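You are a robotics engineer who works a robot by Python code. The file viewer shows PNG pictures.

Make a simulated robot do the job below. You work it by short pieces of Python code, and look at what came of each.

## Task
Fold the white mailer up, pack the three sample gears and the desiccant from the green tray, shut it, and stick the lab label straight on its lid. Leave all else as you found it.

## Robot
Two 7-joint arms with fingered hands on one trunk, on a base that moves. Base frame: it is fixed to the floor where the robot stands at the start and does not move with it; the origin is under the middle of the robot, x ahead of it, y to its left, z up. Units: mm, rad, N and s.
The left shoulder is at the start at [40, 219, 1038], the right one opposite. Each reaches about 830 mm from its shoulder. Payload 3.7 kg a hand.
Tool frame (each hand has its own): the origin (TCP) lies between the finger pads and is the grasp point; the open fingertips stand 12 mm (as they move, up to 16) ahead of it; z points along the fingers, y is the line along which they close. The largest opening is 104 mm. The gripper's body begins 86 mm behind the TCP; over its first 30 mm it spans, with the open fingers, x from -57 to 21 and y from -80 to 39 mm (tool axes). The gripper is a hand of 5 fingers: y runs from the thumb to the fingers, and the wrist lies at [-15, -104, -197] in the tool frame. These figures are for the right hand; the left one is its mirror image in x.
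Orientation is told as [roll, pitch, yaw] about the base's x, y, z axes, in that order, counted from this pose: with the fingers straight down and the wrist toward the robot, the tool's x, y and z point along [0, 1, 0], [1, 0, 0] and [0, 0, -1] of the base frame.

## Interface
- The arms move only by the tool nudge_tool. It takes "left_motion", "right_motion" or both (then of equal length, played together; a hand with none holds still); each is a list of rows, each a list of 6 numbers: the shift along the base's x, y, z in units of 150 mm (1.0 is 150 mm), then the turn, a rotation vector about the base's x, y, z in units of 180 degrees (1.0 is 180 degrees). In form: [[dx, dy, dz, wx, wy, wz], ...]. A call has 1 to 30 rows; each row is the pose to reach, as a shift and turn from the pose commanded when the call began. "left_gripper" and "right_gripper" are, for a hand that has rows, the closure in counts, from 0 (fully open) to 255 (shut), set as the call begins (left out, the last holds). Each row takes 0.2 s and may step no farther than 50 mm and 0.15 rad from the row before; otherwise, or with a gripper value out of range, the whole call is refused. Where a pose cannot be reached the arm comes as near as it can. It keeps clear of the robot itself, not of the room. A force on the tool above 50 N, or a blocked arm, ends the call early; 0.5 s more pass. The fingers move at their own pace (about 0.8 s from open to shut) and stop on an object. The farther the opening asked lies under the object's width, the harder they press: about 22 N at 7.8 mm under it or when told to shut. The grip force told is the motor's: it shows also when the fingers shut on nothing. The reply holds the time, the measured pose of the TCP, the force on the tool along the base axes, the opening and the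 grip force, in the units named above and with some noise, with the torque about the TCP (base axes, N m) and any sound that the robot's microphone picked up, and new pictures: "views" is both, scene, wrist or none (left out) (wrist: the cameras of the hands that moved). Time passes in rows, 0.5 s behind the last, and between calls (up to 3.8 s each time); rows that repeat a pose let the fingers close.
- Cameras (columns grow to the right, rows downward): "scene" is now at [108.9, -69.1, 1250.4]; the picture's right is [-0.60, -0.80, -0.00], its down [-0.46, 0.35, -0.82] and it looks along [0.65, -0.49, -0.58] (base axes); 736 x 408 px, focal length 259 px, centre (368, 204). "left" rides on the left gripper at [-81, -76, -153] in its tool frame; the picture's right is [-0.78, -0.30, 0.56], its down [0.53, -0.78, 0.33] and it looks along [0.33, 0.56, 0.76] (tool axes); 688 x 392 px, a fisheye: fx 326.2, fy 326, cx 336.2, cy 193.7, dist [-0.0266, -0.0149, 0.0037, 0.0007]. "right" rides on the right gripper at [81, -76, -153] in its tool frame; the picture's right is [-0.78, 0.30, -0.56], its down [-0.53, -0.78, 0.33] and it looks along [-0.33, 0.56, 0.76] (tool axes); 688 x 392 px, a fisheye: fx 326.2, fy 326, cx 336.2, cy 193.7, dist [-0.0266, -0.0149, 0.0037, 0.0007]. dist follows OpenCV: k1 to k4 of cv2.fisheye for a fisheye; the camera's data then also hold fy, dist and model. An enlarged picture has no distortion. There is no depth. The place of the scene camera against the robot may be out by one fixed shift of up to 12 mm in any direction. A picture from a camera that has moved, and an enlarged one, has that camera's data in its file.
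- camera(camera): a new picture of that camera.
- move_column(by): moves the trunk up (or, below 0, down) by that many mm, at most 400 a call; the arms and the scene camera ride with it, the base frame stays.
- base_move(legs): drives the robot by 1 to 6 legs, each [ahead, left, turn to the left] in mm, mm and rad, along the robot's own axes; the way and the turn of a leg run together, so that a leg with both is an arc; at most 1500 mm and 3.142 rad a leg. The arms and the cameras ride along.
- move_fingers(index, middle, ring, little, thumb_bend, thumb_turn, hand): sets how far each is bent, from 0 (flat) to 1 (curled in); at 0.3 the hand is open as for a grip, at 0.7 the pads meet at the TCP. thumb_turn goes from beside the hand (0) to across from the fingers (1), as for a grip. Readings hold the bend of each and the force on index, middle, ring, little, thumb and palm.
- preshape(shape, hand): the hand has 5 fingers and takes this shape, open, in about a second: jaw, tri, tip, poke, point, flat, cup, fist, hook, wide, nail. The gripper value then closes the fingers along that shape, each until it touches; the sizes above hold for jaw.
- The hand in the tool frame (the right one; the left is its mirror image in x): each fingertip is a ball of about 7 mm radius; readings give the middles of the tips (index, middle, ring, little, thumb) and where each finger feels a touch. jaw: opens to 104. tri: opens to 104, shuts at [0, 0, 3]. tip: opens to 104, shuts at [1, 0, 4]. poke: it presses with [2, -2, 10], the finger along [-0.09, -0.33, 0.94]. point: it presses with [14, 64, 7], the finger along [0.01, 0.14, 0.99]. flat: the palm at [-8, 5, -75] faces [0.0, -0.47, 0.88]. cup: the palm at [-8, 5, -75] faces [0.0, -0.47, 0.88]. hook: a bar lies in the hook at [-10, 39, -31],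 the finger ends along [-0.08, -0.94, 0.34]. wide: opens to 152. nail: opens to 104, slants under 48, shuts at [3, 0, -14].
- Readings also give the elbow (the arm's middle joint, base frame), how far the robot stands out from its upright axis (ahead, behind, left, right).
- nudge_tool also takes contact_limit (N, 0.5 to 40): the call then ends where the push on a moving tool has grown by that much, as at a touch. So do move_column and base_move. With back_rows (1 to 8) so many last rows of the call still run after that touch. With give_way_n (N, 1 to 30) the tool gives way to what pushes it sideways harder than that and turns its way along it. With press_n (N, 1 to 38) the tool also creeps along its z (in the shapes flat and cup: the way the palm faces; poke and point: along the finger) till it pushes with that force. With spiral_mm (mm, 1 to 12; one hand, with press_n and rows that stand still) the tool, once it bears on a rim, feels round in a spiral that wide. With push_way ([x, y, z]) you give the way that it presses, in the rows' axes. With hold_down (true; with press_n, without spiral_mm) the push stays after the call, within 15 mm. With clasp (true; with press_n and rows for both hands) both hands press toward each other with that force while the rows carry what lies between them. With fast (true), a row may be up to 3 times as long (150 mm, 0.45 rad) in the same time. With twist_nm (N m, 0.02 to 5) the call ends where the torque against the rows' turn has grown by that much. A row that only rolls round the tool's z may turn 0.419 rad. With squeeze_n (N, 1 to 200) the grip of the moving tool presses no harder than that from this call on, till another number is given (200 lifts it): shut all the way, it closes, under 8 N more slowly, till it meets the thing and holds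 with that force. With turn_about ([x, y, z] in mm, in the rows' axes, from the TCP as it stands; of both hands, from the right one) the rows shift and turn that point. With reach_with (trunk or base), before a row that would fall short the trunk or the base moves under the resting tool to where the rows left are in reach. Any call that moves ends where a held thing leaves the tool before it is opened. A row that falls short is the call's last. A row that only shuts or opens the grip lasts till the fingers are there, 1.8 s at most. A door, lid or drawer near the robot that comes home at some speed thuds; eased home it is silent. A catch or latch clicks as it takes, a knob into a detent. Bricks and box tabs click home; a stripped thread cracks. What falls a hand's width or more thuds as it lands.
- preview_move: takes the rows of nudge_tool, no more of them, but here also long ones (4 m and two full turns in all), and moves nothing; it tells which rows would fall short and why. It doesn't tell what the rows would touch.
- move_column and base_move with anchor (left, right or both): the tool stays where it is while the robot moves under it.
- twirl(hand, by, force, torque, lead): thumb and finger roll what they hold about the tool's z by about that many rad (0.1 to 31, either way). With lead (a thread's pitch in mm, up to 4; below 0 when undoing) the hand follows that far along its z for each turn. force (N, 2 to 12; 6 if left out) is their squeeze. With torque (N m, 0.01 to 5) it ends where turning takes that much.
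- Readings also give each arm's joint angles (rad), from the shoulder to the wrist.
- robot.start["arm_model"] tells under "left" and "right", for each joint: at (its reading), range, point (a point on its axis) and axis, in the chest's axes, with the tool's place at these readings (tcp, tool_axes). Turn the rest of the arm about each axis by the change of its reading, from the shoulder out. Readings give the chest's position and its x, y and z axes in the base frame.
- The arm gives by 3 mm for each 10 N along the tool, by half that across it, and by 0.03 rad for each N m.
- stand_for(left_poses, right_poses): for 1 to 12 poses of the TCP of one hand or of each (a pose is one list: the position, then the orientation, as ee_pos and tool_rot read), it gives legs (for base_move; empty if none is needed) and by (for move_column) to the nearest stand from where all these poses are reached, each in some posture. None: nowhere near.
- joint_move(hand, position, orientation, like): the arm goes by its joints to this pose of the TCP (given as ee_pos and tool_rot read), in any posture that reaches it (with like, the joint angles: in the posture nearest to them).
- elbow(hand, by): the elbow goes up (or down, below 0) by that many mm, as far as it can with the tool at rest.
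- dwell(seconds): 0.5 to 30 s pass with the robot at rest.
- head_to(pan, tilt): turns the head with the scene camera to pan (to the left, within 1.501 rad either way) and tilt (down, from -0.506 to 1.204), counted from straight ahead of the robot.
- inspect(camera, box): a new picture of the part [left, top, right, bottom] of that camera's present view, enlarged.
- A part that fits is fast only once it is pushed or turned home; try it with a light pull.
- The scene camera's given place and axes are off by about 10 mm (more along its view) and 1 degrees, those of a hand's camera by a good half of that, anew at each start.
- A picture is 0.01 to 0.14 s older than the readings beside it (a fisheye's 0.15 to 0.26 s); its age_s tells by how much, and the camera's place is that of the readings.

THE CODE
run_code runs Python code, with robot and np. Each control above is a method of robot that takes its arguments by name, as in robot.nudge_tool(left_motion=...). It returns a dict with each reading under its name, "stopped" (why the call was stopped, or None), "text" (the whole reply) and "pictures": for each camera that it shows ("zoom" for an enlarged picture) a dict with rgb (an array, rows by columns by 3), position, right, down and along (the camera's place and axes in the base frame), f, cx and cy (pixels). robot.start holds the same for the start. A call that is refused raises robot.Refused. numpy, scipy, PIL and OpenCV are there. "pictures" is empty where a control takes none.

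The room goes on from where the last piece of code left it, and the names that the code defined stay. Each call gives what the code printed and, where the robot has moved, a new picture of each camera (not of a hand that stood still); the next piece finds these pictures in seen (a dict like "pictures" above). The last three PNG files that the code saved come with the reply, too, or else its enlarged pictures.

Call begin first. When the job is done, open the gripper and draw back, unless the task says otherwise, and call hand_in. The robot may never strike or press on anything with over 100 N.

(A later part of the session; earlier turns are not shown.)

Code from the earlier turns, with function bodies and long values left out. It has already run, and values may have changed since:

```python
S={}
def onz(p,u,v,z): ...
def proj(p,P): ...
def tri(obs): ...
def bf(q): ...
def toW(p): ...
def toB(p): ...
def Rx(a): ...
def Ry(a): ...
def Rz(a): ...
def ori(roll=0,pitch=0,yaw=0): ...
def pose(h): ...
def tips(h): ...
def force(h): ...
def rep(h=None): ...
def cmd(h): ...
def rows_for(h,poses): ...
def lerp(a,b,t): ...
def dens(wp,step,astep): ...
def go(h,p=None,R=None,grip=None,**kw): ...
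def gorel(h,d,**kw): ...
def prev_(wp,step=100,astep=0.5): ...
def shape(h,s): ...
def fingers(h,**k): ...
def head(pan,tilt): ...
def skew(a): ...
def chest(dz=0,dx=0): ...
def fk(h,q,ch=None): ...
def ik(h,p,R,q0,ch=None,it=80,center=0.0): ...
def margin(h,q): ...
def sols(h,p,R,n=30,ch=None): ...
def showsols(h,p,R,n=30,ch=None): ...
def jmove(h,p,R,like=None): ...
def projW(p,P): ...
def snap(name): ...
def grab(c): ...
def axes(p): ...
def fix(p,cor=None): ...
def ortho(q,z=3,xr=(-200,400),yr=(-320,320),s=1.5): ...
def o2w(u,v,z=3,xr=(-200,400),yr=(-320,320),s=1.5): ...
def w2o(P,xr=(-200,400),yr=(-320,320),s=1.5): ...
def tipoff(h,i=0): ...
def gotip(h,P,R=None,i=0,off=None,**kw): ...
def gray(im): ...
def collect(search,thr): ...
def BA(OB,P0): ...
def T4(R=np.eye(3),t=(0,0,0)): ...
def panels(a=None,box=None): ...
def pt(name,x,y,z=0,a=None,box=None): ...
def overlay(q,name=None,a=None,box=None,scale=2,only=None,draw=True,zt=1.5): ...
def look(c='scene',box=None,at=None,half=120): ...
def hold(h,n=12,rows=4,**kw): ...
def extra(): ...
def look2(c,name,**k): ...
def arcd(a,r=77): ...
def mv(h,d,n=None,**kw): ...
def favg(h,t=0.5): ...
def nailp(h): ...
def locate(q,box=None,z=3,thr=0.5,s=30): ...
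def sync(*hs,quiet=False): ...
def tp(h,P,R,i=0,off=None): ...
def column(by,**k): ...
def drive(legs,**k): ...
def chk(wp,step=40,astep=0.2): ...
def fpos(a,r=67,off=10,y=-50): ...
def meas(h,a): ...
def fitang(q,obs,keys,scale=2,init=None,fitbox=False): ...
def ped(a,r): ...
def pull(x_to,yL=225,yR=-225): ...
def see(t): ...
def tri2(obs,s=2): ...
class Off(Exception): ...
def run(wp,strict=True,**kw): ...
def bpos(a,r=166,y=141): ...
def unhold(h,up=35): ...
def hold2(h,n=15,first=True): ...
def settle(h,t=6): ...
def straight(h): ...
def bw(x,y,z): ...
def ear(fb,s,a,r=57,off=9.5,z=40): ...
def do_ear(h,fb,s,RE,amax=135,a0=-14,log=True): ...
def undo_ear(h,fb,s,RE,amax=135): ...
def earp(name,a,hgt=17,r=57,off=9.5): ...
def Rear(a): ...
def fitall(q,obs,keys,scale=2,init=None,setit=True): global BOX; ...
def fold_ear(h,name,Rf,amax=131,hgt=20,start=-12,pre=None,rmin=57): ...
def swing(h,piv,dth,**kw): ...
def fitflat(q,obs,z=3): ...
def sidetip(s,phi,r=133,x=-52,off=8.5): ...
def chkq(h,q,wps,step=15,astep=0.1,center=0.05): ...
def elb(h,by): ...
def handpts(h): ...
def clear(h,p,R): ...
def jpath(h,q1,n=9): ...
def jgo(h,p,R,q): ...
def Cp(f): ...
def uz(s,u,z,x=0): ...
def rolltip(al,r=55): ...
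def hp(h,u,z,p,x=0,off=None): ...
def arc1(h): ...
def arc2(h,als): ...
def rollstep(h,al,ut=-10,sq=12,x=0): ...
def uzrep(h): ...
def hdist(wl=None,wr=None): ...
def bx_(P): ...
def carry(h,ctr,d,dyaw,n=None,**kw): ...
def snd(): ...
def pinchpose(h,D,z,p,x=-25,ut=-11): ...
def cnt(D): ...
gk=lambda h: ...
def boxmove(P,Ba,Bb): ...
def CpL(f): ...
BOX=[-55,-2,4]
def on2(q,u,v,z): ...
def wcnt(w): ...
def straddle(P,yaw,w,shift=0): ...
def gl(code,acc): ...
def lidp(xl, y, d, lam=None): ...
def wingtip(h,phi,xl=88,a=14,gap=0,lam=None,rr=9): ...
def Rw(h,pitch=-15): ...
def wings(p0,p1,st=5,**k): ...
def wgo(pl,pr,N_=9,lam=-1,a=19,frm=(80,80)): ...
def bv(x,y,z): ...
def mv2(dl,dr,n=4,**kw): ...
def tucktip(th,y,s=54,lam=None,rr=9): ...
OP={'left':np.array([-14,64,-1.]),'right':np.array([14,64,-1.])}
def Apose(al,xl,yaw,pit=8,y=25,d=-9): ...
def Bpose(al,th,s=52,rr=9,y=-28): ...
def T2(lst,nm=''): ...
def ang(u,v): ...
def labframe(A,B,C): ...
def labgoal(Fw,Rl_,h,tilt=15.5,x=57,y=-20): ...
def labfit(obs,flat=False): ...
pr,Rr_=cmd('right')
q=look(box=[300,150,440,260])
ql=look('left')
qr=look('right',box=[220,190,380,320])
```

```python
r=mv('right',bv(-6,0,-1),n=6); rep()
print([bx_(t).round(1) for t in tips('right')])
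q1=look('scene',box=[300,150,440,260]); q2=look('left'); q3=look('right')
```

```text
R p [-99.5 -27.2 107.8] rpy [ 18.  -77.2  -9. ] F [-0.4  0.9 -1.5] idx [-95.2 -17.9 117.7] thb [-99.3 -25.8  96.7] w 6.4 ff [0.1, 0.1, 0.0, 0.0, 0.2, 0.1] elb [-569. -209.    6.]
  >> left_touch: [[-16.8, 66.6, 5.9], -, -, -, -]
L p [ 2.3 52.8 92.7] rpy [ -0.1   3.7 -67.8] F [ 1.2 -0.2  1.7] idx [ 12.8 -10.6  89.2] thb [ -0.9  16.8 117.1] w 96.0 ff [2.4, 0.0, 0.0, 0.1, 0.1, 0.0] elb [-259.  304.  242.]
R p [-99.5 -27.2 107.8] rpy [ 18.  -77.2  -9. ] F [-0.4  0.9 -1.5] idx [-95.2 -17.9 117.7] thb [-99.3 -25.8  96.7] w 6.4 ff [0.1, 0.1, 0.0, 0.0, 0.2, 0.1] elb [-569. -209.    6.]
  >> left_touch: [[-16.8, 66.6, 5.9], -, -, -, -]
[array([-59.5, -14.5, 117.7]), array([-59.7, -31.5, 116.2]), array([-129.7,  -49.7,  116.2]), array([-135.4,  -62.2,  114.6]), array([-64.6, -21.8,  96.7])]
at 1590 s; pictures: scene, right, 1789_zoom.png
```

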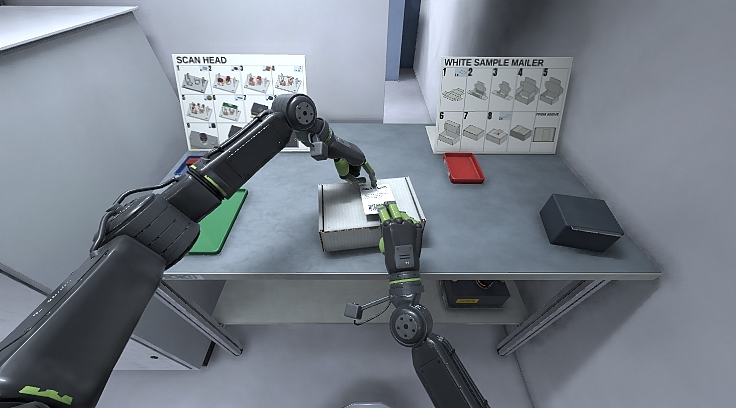

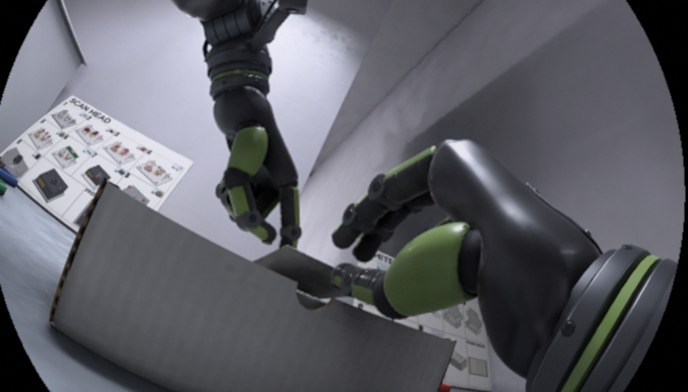

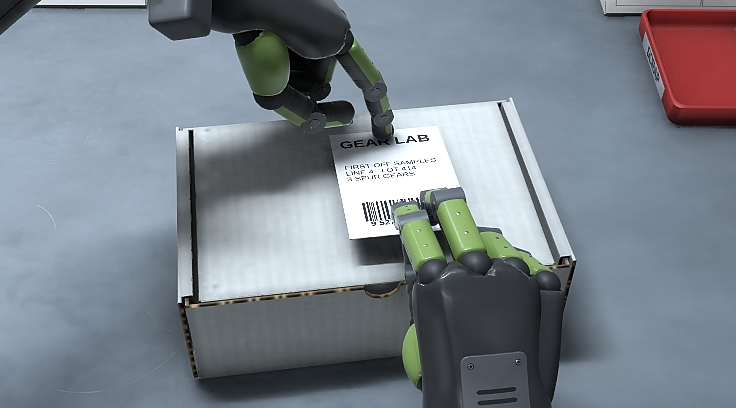

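```python
r=mv('left',[0,0,-1],n=1)
r=mv('right',bv(-6,0,0),n=6); rep()
print([bx_(t).round(1) for t in tips('right')])
q1=look('scene',box=[300,150,440,260]); q2=look('left'); q3=look('right')
```

```text
L p [ 2.6 53.2 92.7] rpy [  0.    3.7 -67.8] F [0.6 1.  3. ] idx [13.2 -9.8 88.6] thb [ -0.7  17.2 117.1] w 0.0 ff [2.6, 0.0, 0.0, 0.0, 0.0, 0.0] elb [-255.  306.  239.]
  >> left_touch: [[-17.4, 64.6, 5.5], -, -, -, -]
  >> right_touch: [-, -, -, -, [-0.4, -8.0, 10.0]]
R p [-104.7  -27.6  108.5] rpy [ 17.9 -77.2  -9. ] F [ 0.   0.1 -0.5] idx [-100.3  -18.3  118.4] thb [-104.8  -27.2   96. ] w 7.4 ff [0.0, 0.0, 0.0, 0.0, 0.0, 0.0] elb [-570. -208.    8.]
  >> left_touch: [[-12.6, 62.4, 6.2], -, -, -, -]
L p [ 2.1 53.6 90.8] rpy [  0.    3.9 -67.8] F [ 0.4 -1.1  0.8] idx [13.1 -9.3 86.6] thb [ -1.1  17.5 115.1] w 0.0 ff [0.9, 0.0, 0.1, 0.0, 0.1, 0.1] elb [-259.  305.  238.]
R p [-104.7  -27.6  108.5] rpy [ 17.9 -77.2  -9. ] F [ 0.   0.1 -0.5] idx [-100.3  -18.3  118.4] thb [-104.8  -27.2   96. ] w 7.4 ff [0.0, 0.0, 0.0, 0.0, 0.0, 0.0] elb [-570. -208.    8.]
  >> left_touch: [[-12.6, 62.4, 6.2], -, -, -, -]
[array([-64.6, -14.3, 118.4]), array([-64.3, -31.2, 118.3]), array([-125.4,  -49.4,  112. ]), array([-132.7,  -59.7,  111.5]), array([-70.2, -22.5,  96. ])]
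at 1592 s; pictures: scene, right, left, 1796_zoom.png
```

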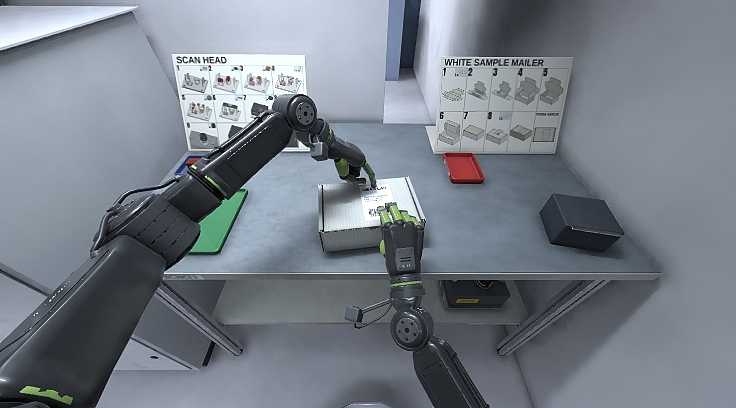

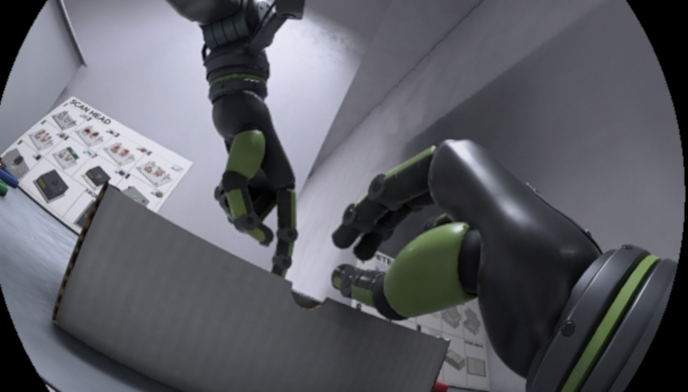

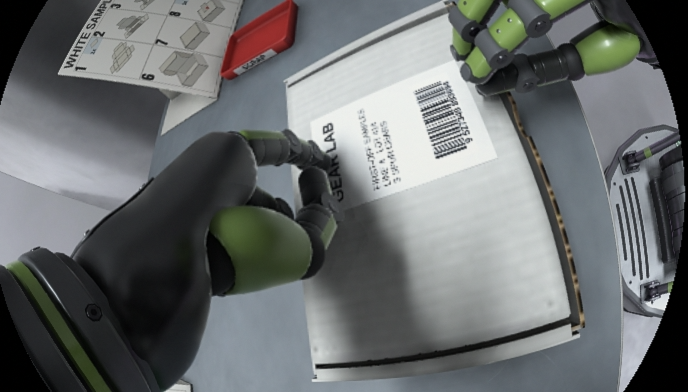

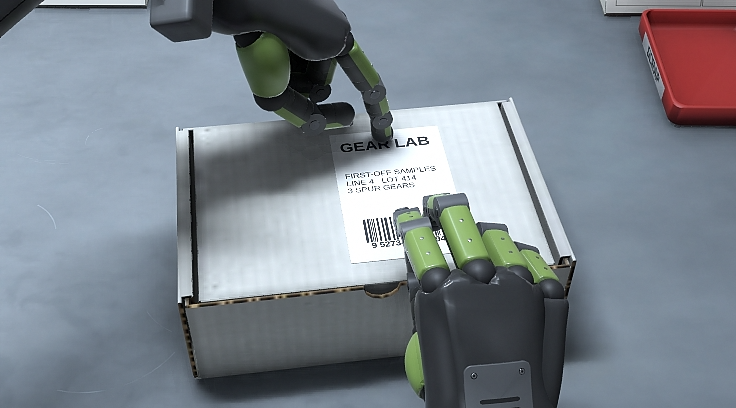

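```python
p,R=cmd('right')
wp={'right':[(p+np.array([-10,0,45]),R),(np.array([-150,-200,175.]),ori(5,-82,-7)),(np.array([-200,-370,185.]),ori(0,-88,-5))]}
chk(wp); print(prev_(wp))
```

```text
right min margin,joint,row (np.float64(0.26), 4, 7, 12) err 0.0 elbow|y| 452 q [-0.66  0.83  0.14  2.16  1.18  0.85 -0.55]
every row is in reach
right fingertips at the last pose, as now bent (base frame): [[451.0, -255.0, 1015.0], [450.0, -272.0, 1016.0], [391.0, -291.0, 999.0], [385.0, -302.0, 999.0], [449.0, -264.0, 993.0]]
at 1592 s; pictures: scene
```

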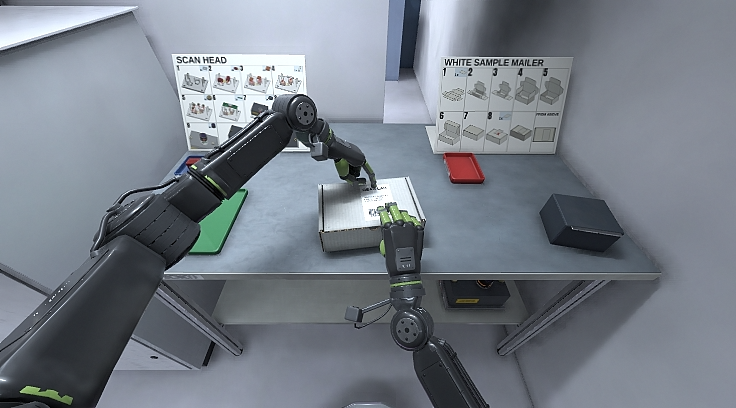

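```python
r=run(wp,step=18,astep=0.1); rep()
q1=look('scene',box=[300,150,440,260]); q2=look('left')
```

```text
R p [-199.5 -373.   184.2] rpy [  8.4 -88.1 -13.5] F [-0.3 -0.1  1.3] idx [-194.8 -364.3  194.4] thb [-197.4 -373.6  171.9] w 7.4 ff [0.1, 0.0, 0.1, 0.1, 0.1, 0.1] elb [-679. -442.  138.]
  >> left_touch: [[-15.1, 62.5, 6.1], -, -, -, -]
L p [ 2.8 52.6 92.5] rpy [ -0.1   4.  -67.9] F [0.2 0.8 1.1] idx [ 14.  -11.2  88.6] thb [ -0.5  16.5 116.8] w 96.0 ff [0.7, 0.0, 0.0, 0.0, 0.1, 0.0] elb [-259.  305.  238.]
R p [-199.5 -373.   184.2] rpy [  8.4 -88.1 -13.5] F [-0.3 -0.1  1.3] idx [-194.8 -364.3  194.4] thb [-197.4 -373.6  171.9] w 7.4 ff [0.1, 0.0, 0.1, 0.1, 0.1, 0.1] elb [-679. -442.  138.]
  >> left_touch: [[-15.1, 62.5, 6.1], -, -, -, -]
at 1598 s; pictures: scene, right, left, 1804_zoom.png
```

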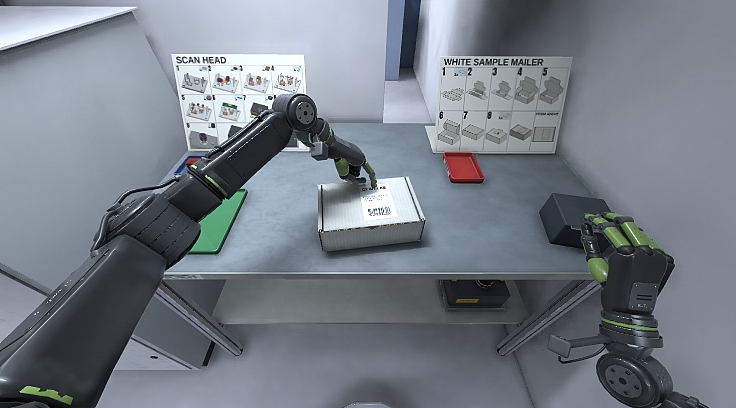

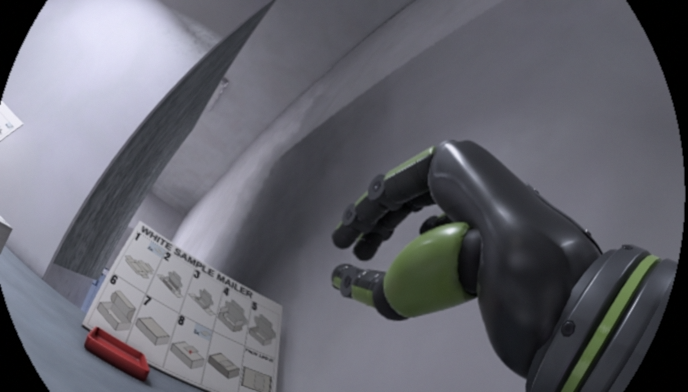

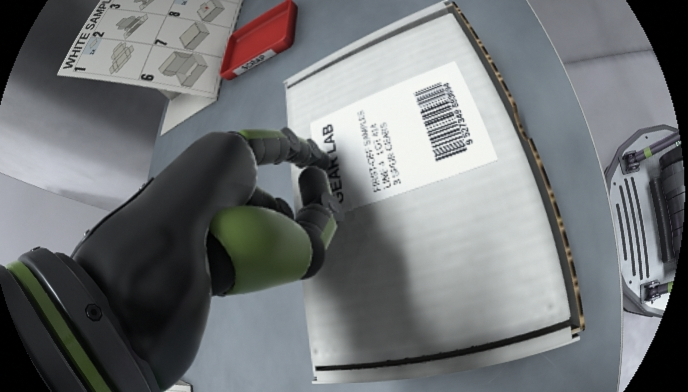

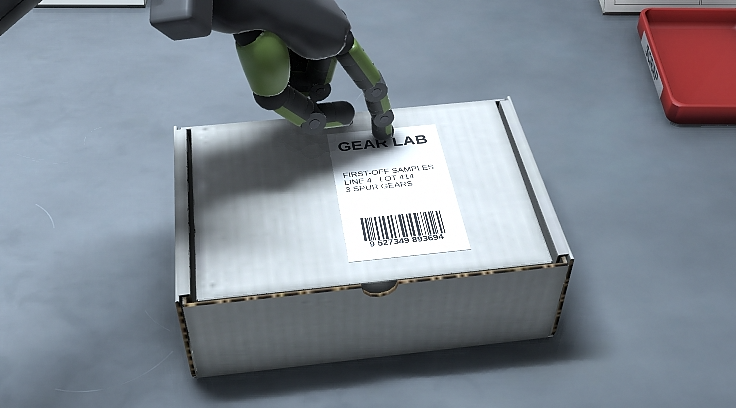

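```python
r=mv('left',[0,0,25],n=5); rep('left')
q1=look('scene',box=[310,165,435,235]); q2=look('left')
from PIL import Image
def big(q,name,k=2):
    im=Image.fromarray(q['rgb']); im=im.resize((im.width*k,im.height*k),Image.BICUBIC); im.save(name)
big(q1,'a.png')
q4=look('scene',box=[430,50,580,160]); big(q4,'b.png')
```

```text
L p [  3.1  54.2 114.6] rpy [ -0.1   4.1 -67.8] F [-0.8  0.4  0.1] idx [ 13.6  -8.6 110.1] thb [ -0.1  18.  138.8] w 96.0 ff [0.0, 0.0, 0.0, 0.0, 0.0, 0.0] elb [-257.  306.  247.]
L p [  3.1  54.2 114.6] rpy [ -0.1   4.1 -67.8] F [-0.8  0.4  0.1] idx [ 13.6  -8.6 110.1] thb [ -0.1  18.  138.8] w 96.0 ff [0.0, 0.0, 0.0, 0.0, 0.0, 0.0] elb [-257.  306.  247.]
at 1600 s; pictures: scene, left, a.png, b.png
```

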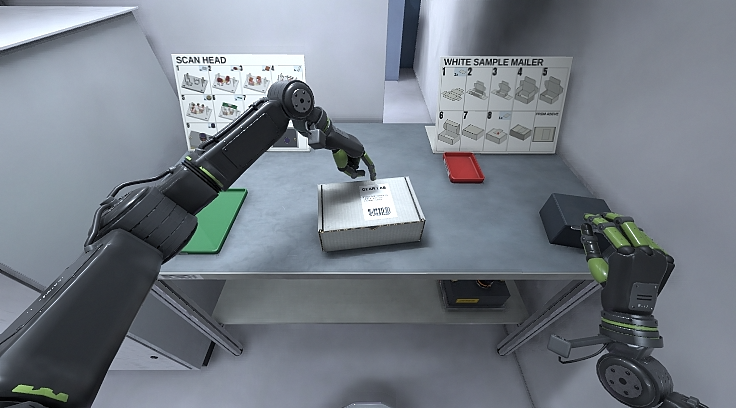

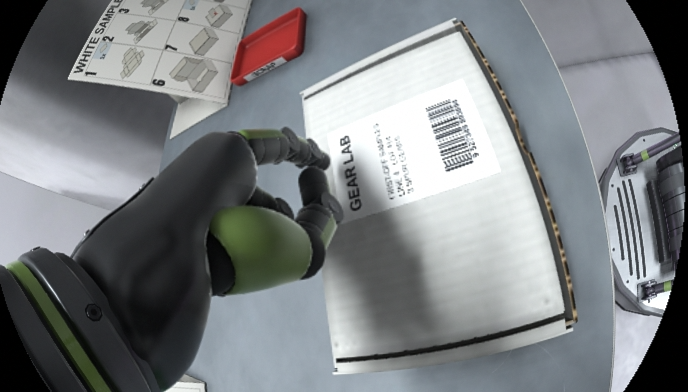

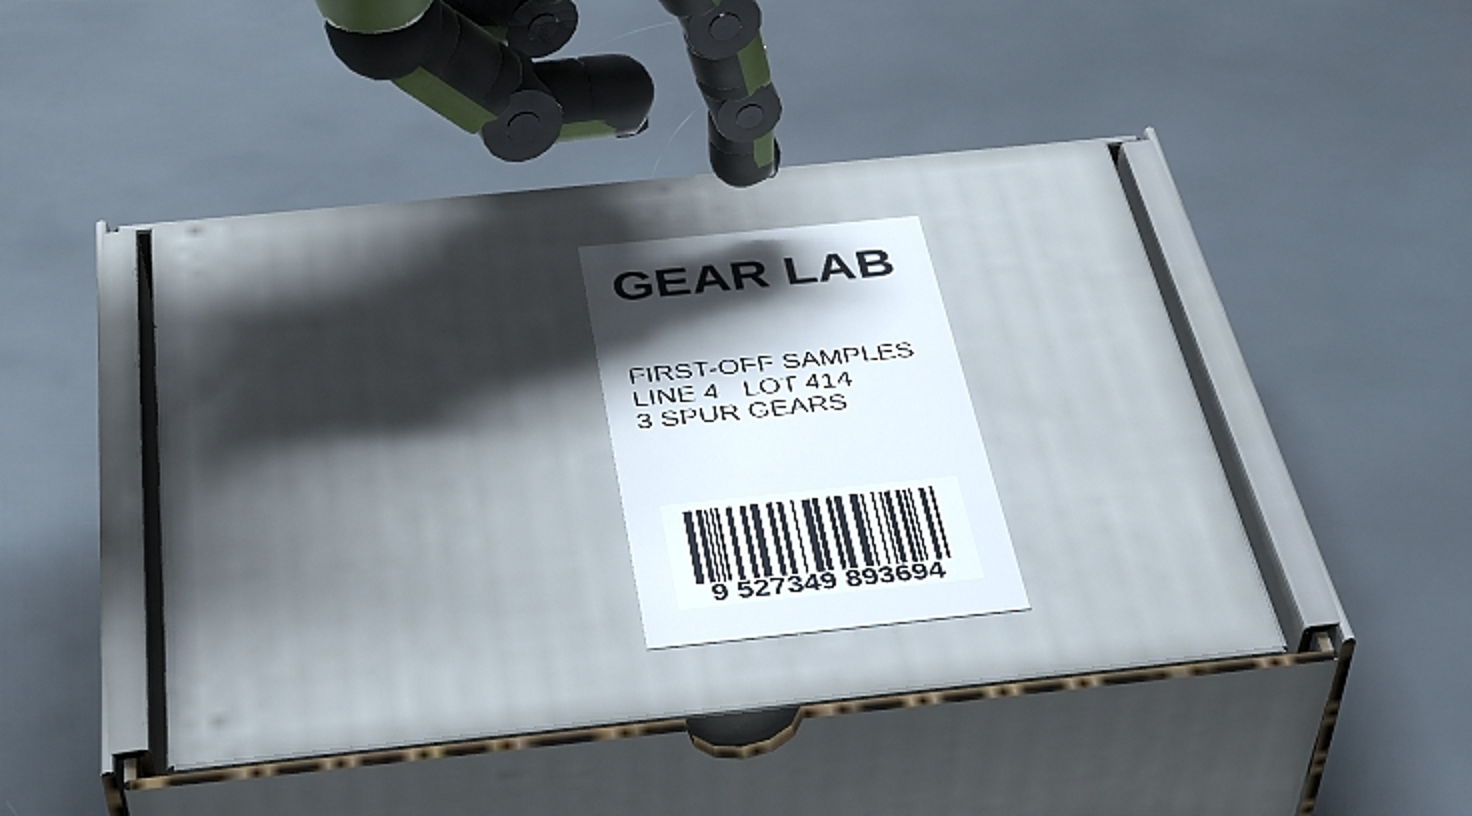

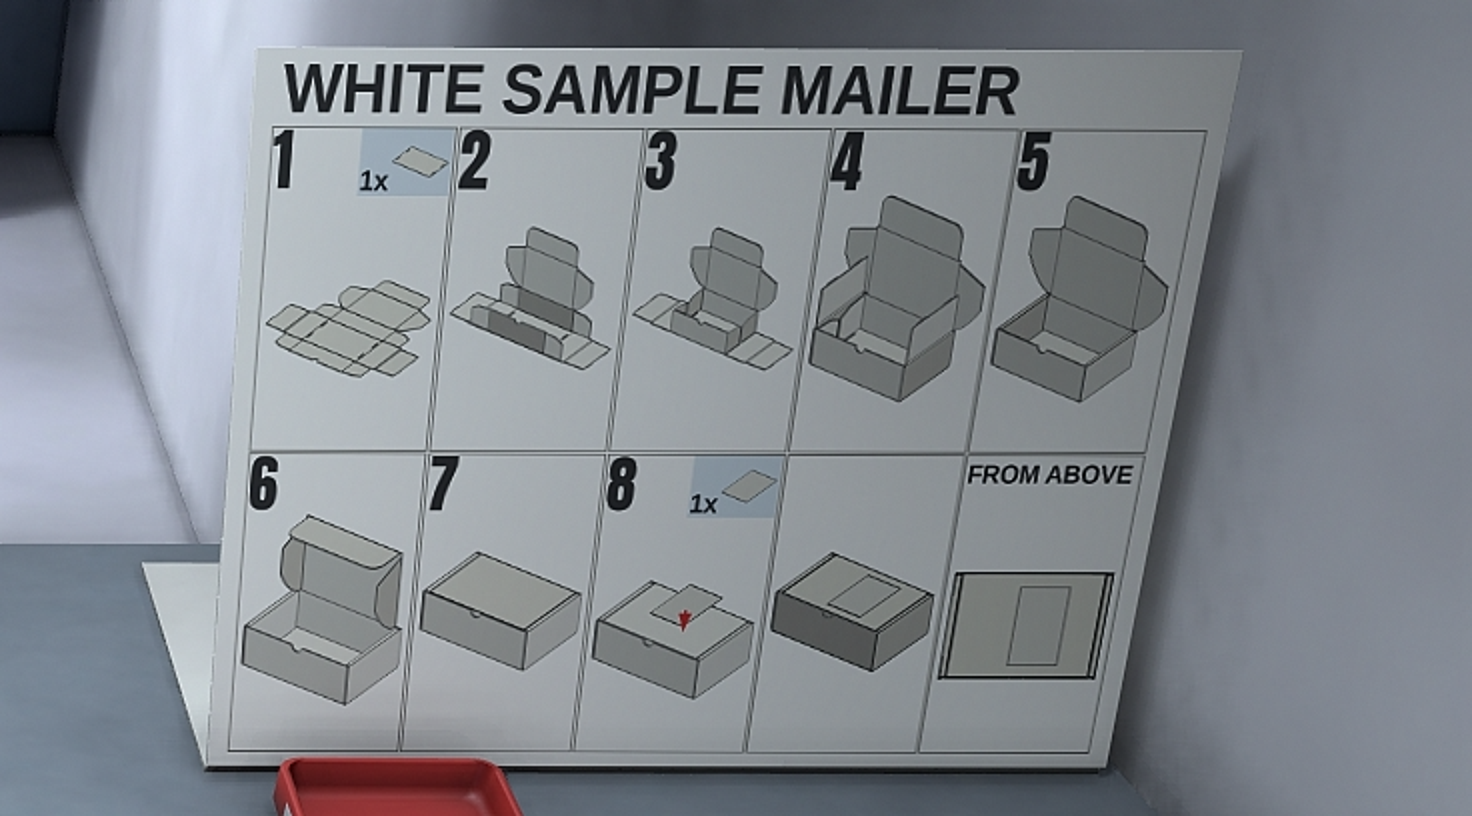

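```python
def P_(u,v,z=79): return bx_(on2(q1,u,v,z))
FL,FR,NL,NR=P_(579,247),P_(918,215),P_(647,648),P_(1031,608)
print('label',FL.round(1),FR.round(1),NL.round(1),NR.round(1),'centre',((FL+FR+NL+NR)/4).round(1))
def a_(a,b): d=b-a; return round(np.degrees(np.arctan2(d[1],d[0])),2)
print('label long',a_(NL,FL),a_(NR,FR),'short',a_(FR,FL)-90,a_(NR,NL)-90)
A,B,C,D=P_(152,232),P_(1106,146),P_(170,768),P_(1286,648)
print('lid',A.round(1),B.round(1),C.round(1),D.round(1))
print('lid long',a_(C,A),a_(D,B),'short',a_(B,A)-90,a_(D,C)-90)
```

```text
label [56.5 15.4 79. ] [ 57.1 -60.4  79. ] [-60.3  15.6  79. ] [-60.2 -60.   79. ] centre [ -1.7 -22.3  79. ]
label long -0.1 -0.19 short 0.39000000000000057 0.06999999999999318
lid [ 74.1 108.2  79. ] [  74.7 -107.4   79. ] [-77.5 107.3  79. ] [ -76.9 -106.5   79. ]
lid long 0.34 -0.32 short 0.18000000000000682 0.14000000000000057
at 1600 s; pictures: none, as the robot has not moved
```

```python
RA=ori(0,4,BOX[2]-75)
def pressat(x,y,F=7,zmin=72,zup=97,verbose=False):
    run({'left':[tp('left',bw(x,y,zup),RA,off=OP['left'])]},step=15,quiet=True)
    z=87
    run({'left':[tp('left',bw(x,y,z),RA,off=OP['left'])]},step=4,quiet=True)
    while True:
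        f=S['left_finger forces'][0]
        if verbose: print(z,bx_(tips('left')[0]).round(1),f,force('left').round(1),S['left_finger forces'])
        if f>=F or z<=zmin: break
        z-= 2 if F-f>2 else 1
        run({'left':[tp('left',bw(x,y,z),RA,off=OP['left'])]},step=1,quiet=True)
    Fa=favg('left',1.0)
    print((x,y),'cmd z',z,'tip',bx_(tips('left')[0]).round(1),'ff',S['left_finger forces'],'F',Fa.round(1), 'sound' , [l for l in S['text'].split('\n') if 'sound' in l.lower()] if 'text' in S else '')
    return z
def up(x,y,zup=97): run({'left':[tp('left',bw(x,y,zup),RA,off=OP['left'])]},step=5,quiet=True)
chk({'left':[tp('left',bw(x,y,90),RA,off=OP['left']) for x,y in [(0,-22),(-50,-52),(-50,8),(48,8),(48,-52)]]})
z=pressat(-2,-22,F=7,verbose=True)
q1=look('scene',box=[310,165,435,235]); big(q1,'a.png')
```

```text
left min margin,joint,row (np.float64(0.68), 2, 10, 11) err 0.0 elbow|y| 392 q [ 1.34  0.28 -1.19  1.04  1.48 -1.21 -0.49]
87 [ -3.3 -22.3  85.2] 0.4 [ 0.5 -0.4 -1.5] [0.4, 0.1, 0.0, 0.1, 0.1, 0.1]
85 [ -2.8 -22.2  86.4] 1.7 [0.  0.3 2.6] [1.7, 0.0, 0.0, 0.1, 0.0, 0.1]
83 [ -3.6 -21.4  84.9] 3.1 [-0.2  0.9  3.3] [3.1, 0.0, 0.0, 0.1, 0.1, 0.0]
81 [ -2.1 -21.8  85.2] 5.6 [0.1 1.4 6.8] [5.6, 0.0, 0.0, 0.0, 0.0, 0.1]
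80 [ -2.1 -22.1  85.3] 7.4 [-0.7  1.5  8. ] [7.4, 0.0, 0.0, 0.0, 0.0, 0.1]
(-2, -22) cmd z 80 tip [ -2.2 -22.4  86.9] ff [7.5, 0.0, 0.0, 0.0, 0.0, 0.1] F [-0.4  0.8  7.3] sound []
at 1606 s; pictures: scene, left, a.png
```

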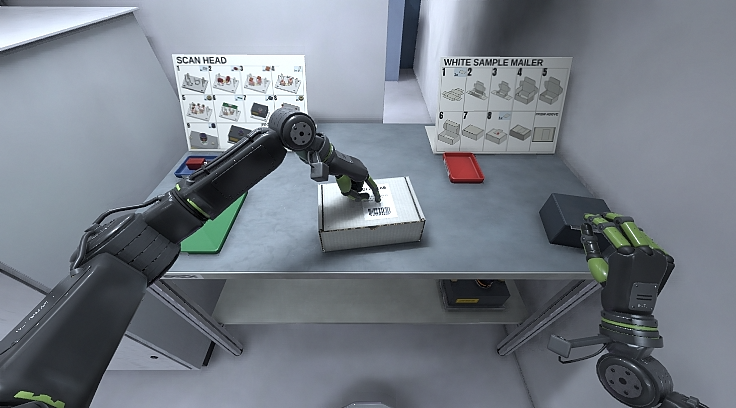

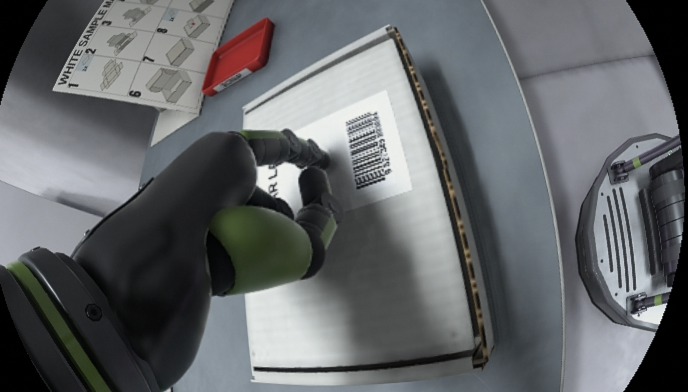

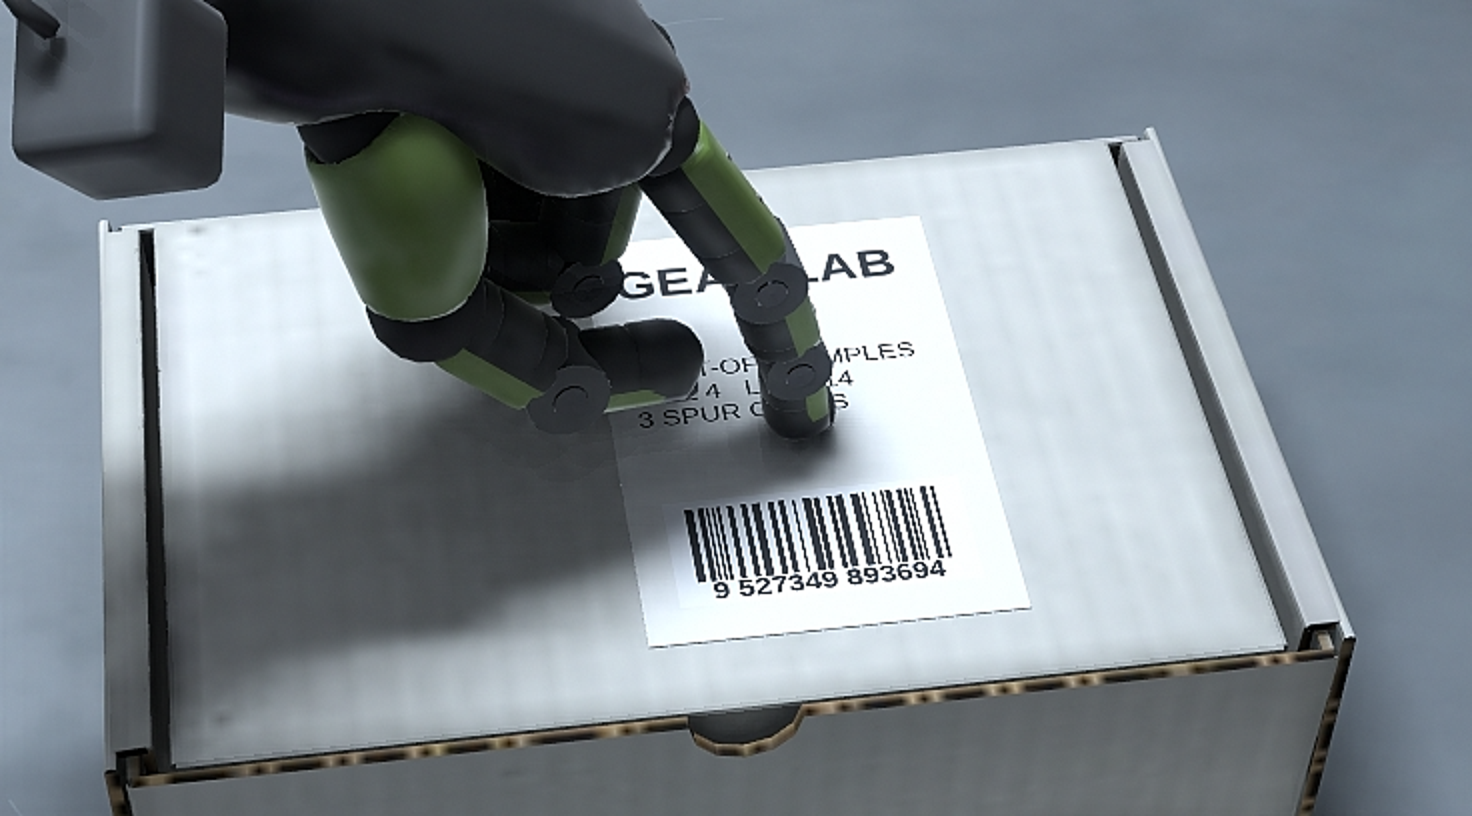

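```python
up(-2,-22)
for x,y in [(45,-22),(45,-50),(-2,-50),(-49,-50),(-49,-22),(-49,5),(-2,5),(45,5)]:
    pressat(x,y,F=7); up(x,y)
r=mv('left',[0,0,25],n=3)
q1=look('scene',box=[310,165,435,235]); big(q1,'a.png')
```

```text
(45, -22) cmd z 82 tip [ 44.4 -22.9  85.1] ff [7.6, 0.0, 0.0, 0.1, 0.0, 0.1] F [-0.4  0.6  7.3] sound []
(45, -50) cmd z 82 tip [ 45.2 -50.2  86.1] ff [7.1, 0.1, 0.1, 0.1, 0.1, 0.0] F [-0.5  0.2  7.1] sound []
(-2, -50) cmd z 80 tip [ -3.5 -50.7  83.5] ff [7.5, 0.0, 0.1, 0.0, 0.1, 0.0] F [-0.   2.2  6.9] sound []
(-49, -50) cmd z 79 tip [-49.1 -51.   82.9] ff [7.8, 0.0, 0.0, 0.0, 0.1, 0.0] F [-0.3  1.8  8.2] sound []
(-49, -22) cmd z 79 tip [-49.5 -23.4  84. ] ff [7.6, 0.0, 0.0, 0.1, 0.1, 0.0] F [-1.3  1.9  8. ] sound []
(-49, 5) cmd z 78 tip [-49.7   4.1  83.8] ff [7.7, 0.0, 0.0, 0.0, 0.0, 0.0] F [0.7 1.1 7.8] sound []
(-2, 5) cmd z 80 tip [-2.9  5.8 85.2] ff [7.5, 0.0, 0.0, 0.1, 0.1, 0.0] F [-0.2  0.1  7.6] sound []
(45, 5) cmd z 80 tip [43.3  3.1 86.4] ff [7.5, 0.0, 0.0, 0.0, 0.0, 0.0] F [-1.5  1.4  7.5] sound []
L p [ -4.4  78.1 125.9] rpy [  0.    4.2 -67.6] F [-0.7 -0.3 -0.1] idx [  7.   14.6 121.9] thb [ -7.4  41.9 150. ] w 0.2 ff [0.0, 0.0, 0.0, 0.0, 0.0, 0.0] elb [-264.  328.  250.]
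at 1663 s; pictures: scene, left, a.png
```

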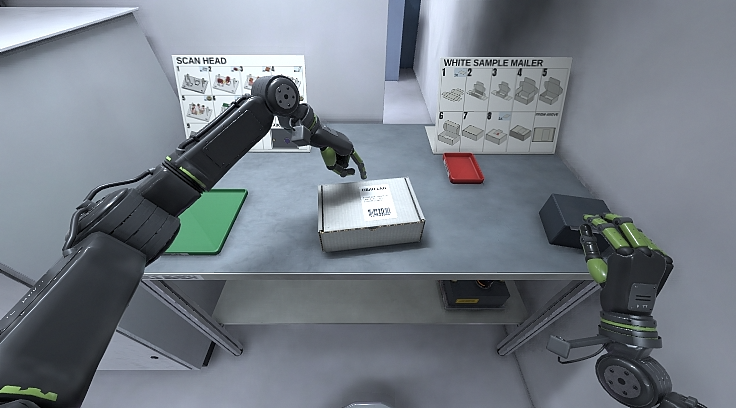

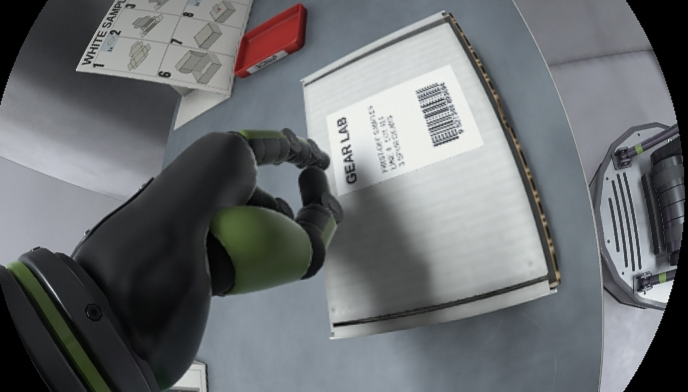

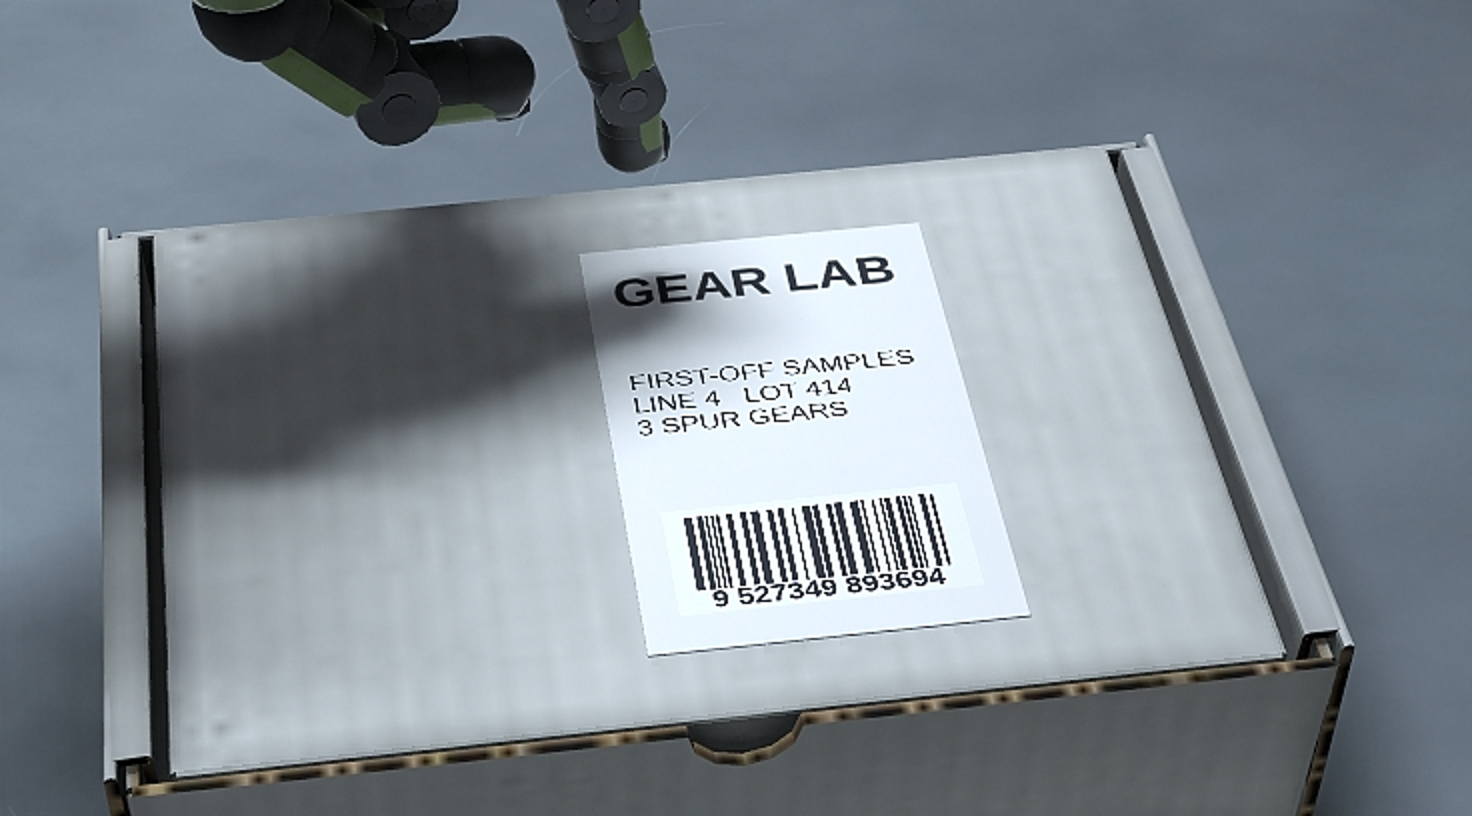

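```python
qa=q1
z=pressat(-2,-22,F=2.0)
for i in range(4):
    run({'left':[tp('left',bw(-2+2*(i+1),-22,z),RA,off=OP['left'])]},step=1,quiet=True)
    print(bx_(tips('left')[0]).round(1),S['left_finger forces'][0],favg('left').round(1))
up(6,-22)
run({'left':[tp('left',bw(45,5,122),RA,off=OP['left'])]},step=12,quiet=True)
q1=look('scene',box=[310,165,435,235]); big(q1,'a.png')
```

```text
(-2, -22) cmd z 84 tip [ -2.1 -22.9  86.8] ff [3.1, 0.1, 0.0, 0.1, 0.1, 0.1] F [0.3 0.7 2.7] sound []
[ -2.3 -22.4  84.4] 3.6 [-1.9 -0.6  4.4]
[ -0.8 -21.1  84.5] 3.1 [-1.6  0.4  2.4]
[  0.1 -22.4  84.7] 3.2 [-1.6 -0.2  3.1]
[  2.8 -22.5  85.6] 4.4 [-2.  -0.1  3.9]
at 1675 s; pictures: scene, a.png
```

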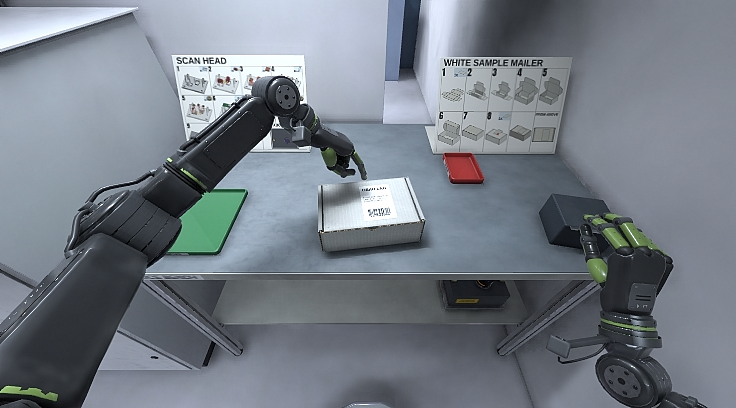

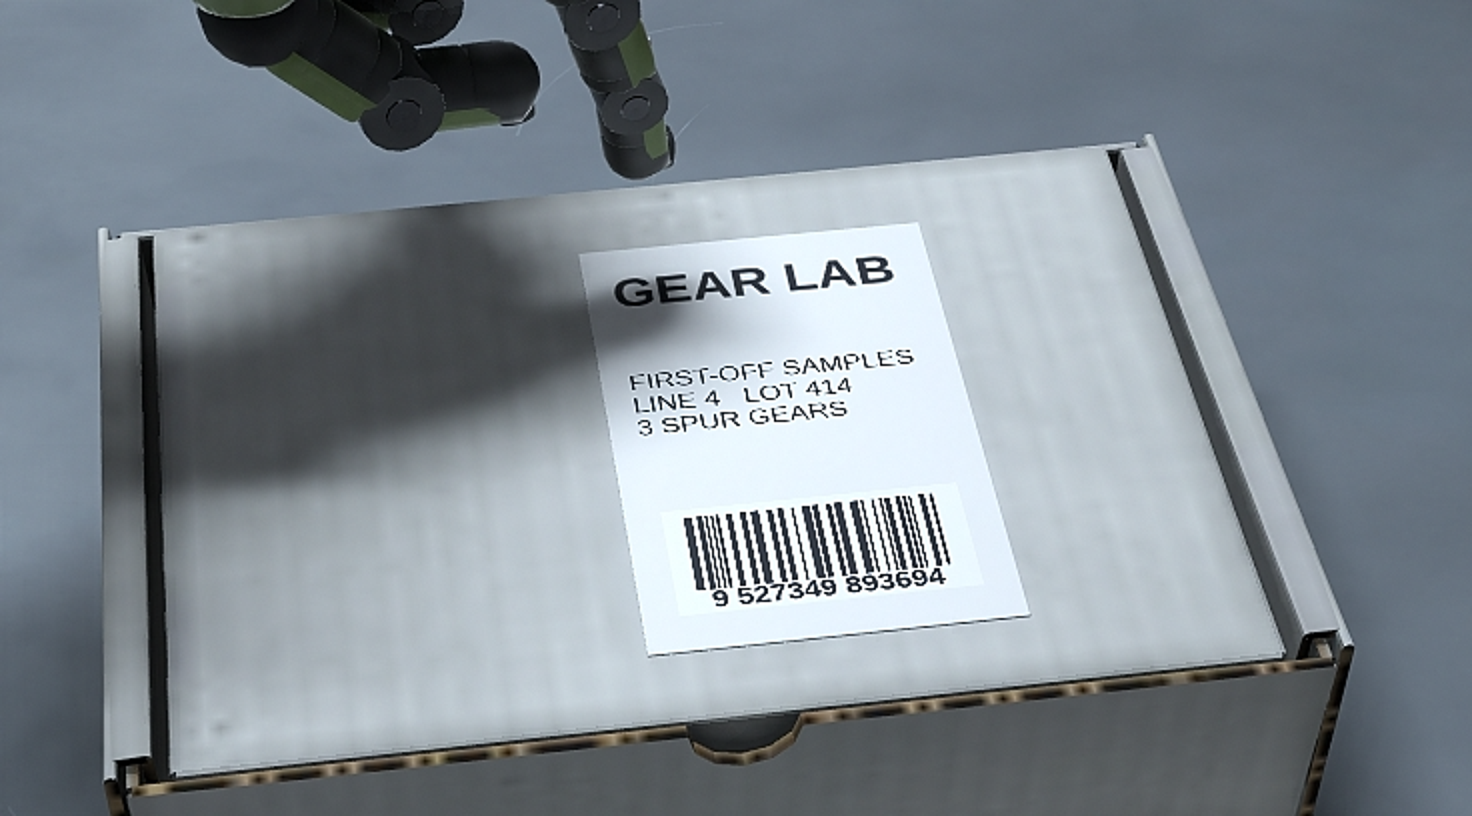

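```python
def lane(y,x0,x1):
    zz=lambda x:82.3+0.028*x
    run({'left':[tp('left',bw(x0,y,97),RA,off=OP['left'])]},step=15,quiet=True)
    run({'left':[tp('left',bw(x0,y,zz(x0)),RA,off=OP['left'])]},step=2.5,quiet=True)
    xm=(x0+x1)/2
    run({'left':[tp('left',bw(xm,y,zz(xm)),RA,off=OP['left'])]},step=4,quiet=True)
    print(y,bx_(tips('left')[0]).round(1),S['left_finger forces'][0],force('left').round(1))
    run({'left':[tp('left',bw(x1,y,zz(x1)),RA,off=OP['left'])]},step=4,quiet=True)
    print(y,bx_(tips('left')[0]).round(1),S['left_finger forces'][0],force('left').round(1))
    up(x1,y)
lane(-22,50,-56)
q1=look('scene',box=[310,165,435,235]); big(q1,'a.png')
```

```text
-22 [ -2.2 -23.6  84.5] 3.9 [ 0.7 -0.2  4.2]
-22 [-55.2 -21.6  84.1] 3.6 [1.8 0.3 3.8]
at 1685 s; pictures: scene, left, a.png
```

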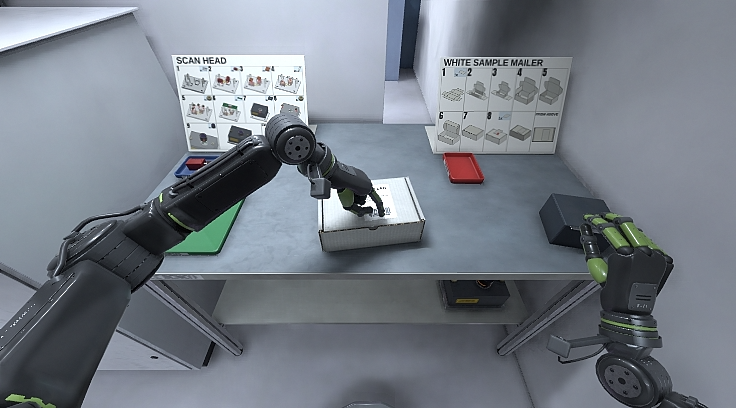

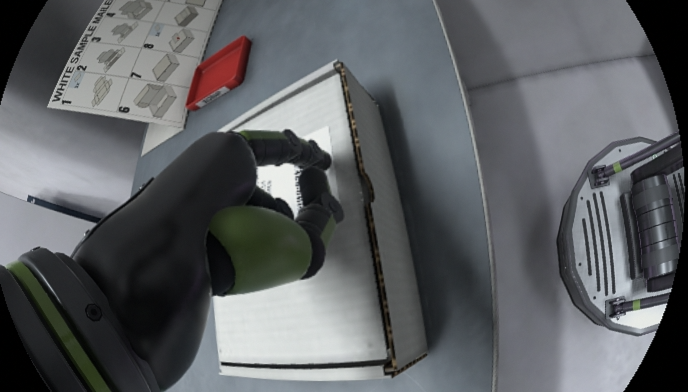

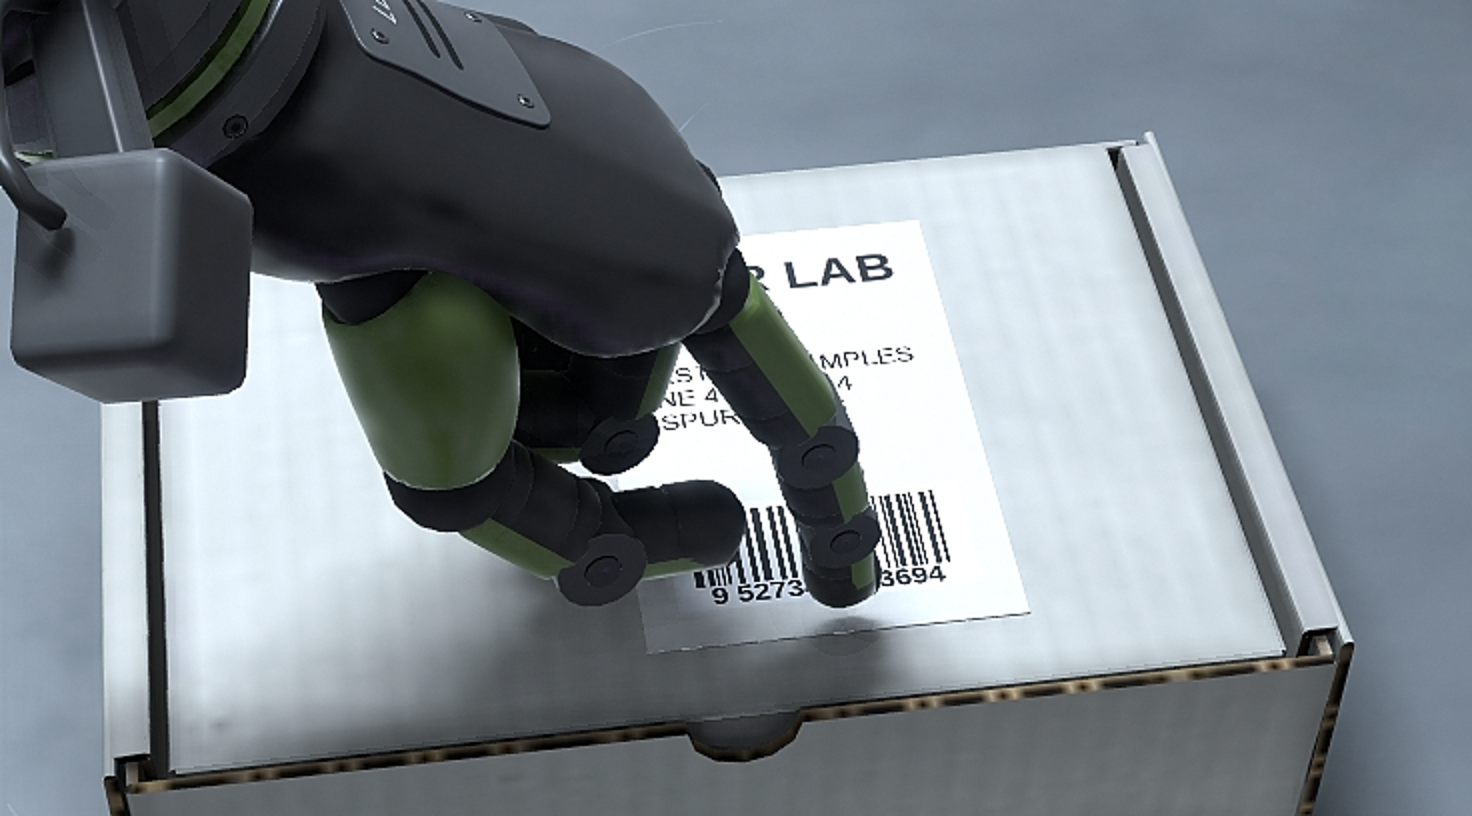

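```python
def lane(y,x0,x1):
    zz=lambda x:80.8+0.028*x
    run({'left':[tp('left',bw(x0,y,97),RA,off=OP['left'])]},step=15,quiet=True)
    run({'left':[tp('left',bw(x0,y,zz(x0)),RA,off=OP['left'])]},step=2.5,quiet=True)
    run({'left':[tp('left',bw(x1,y,zz(x1)),RA,off=OP['left'])]},step=4,quiet=True)
    print(y,bx_(tips('left')[0]).round(1),S['left_finger forces'][0],force('left').round(1))
    up(x1,y)
lane(-38,-54,51); lane(-53,50,-55); lane(-6,-54,51); lane(9,50,-55)
p,R=cmd('left')
wp={'left':[(p+np.array([0,0,60]),R),tp('left',[-150,260,185],ori(0,0,-40),off=OP['left'])]}
chk(wp)
r=run(wp,step=20,astep=0.1)
q1=look('scene',box=[305,165,440,260]); big(q1,'a.png')
```

```text
-38 [ 48.5 -39.5  85.9] 6.6 [-3.1 -0.   6.3]
-53 [-55.  -55.   84.2] 10.0 [ 4.8 -3.6  5. ]
-6 [48.1 -7.4 87.3] 7.5 [-3.2 -0.6  7.1]
9 [-54.1   9.4  83.1] 6.0 [1.4 0.6 5.2]
left min margin,joint,row (np.float64(0.42), 4, 8, 9) err 0.0 elbow|y| 540 q [ 1.28  1.5  -1.06  2.09  1.72 -1.13 -0.09]
L p [-190.9  311.6  184.4] rpy [ -0.2   0.2 -39.9] F [-0.2 -0.7 -0.3] idx [-152.7  261.7  183.8] thb [-178.   279.3  210.7] w 95.9 ff [0.0, 0.0, 0.1, 0.0, 0.1, 0.0] elb [-502.  537.  312.]
at 1728 s; pictures: scene, left, a.png
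```

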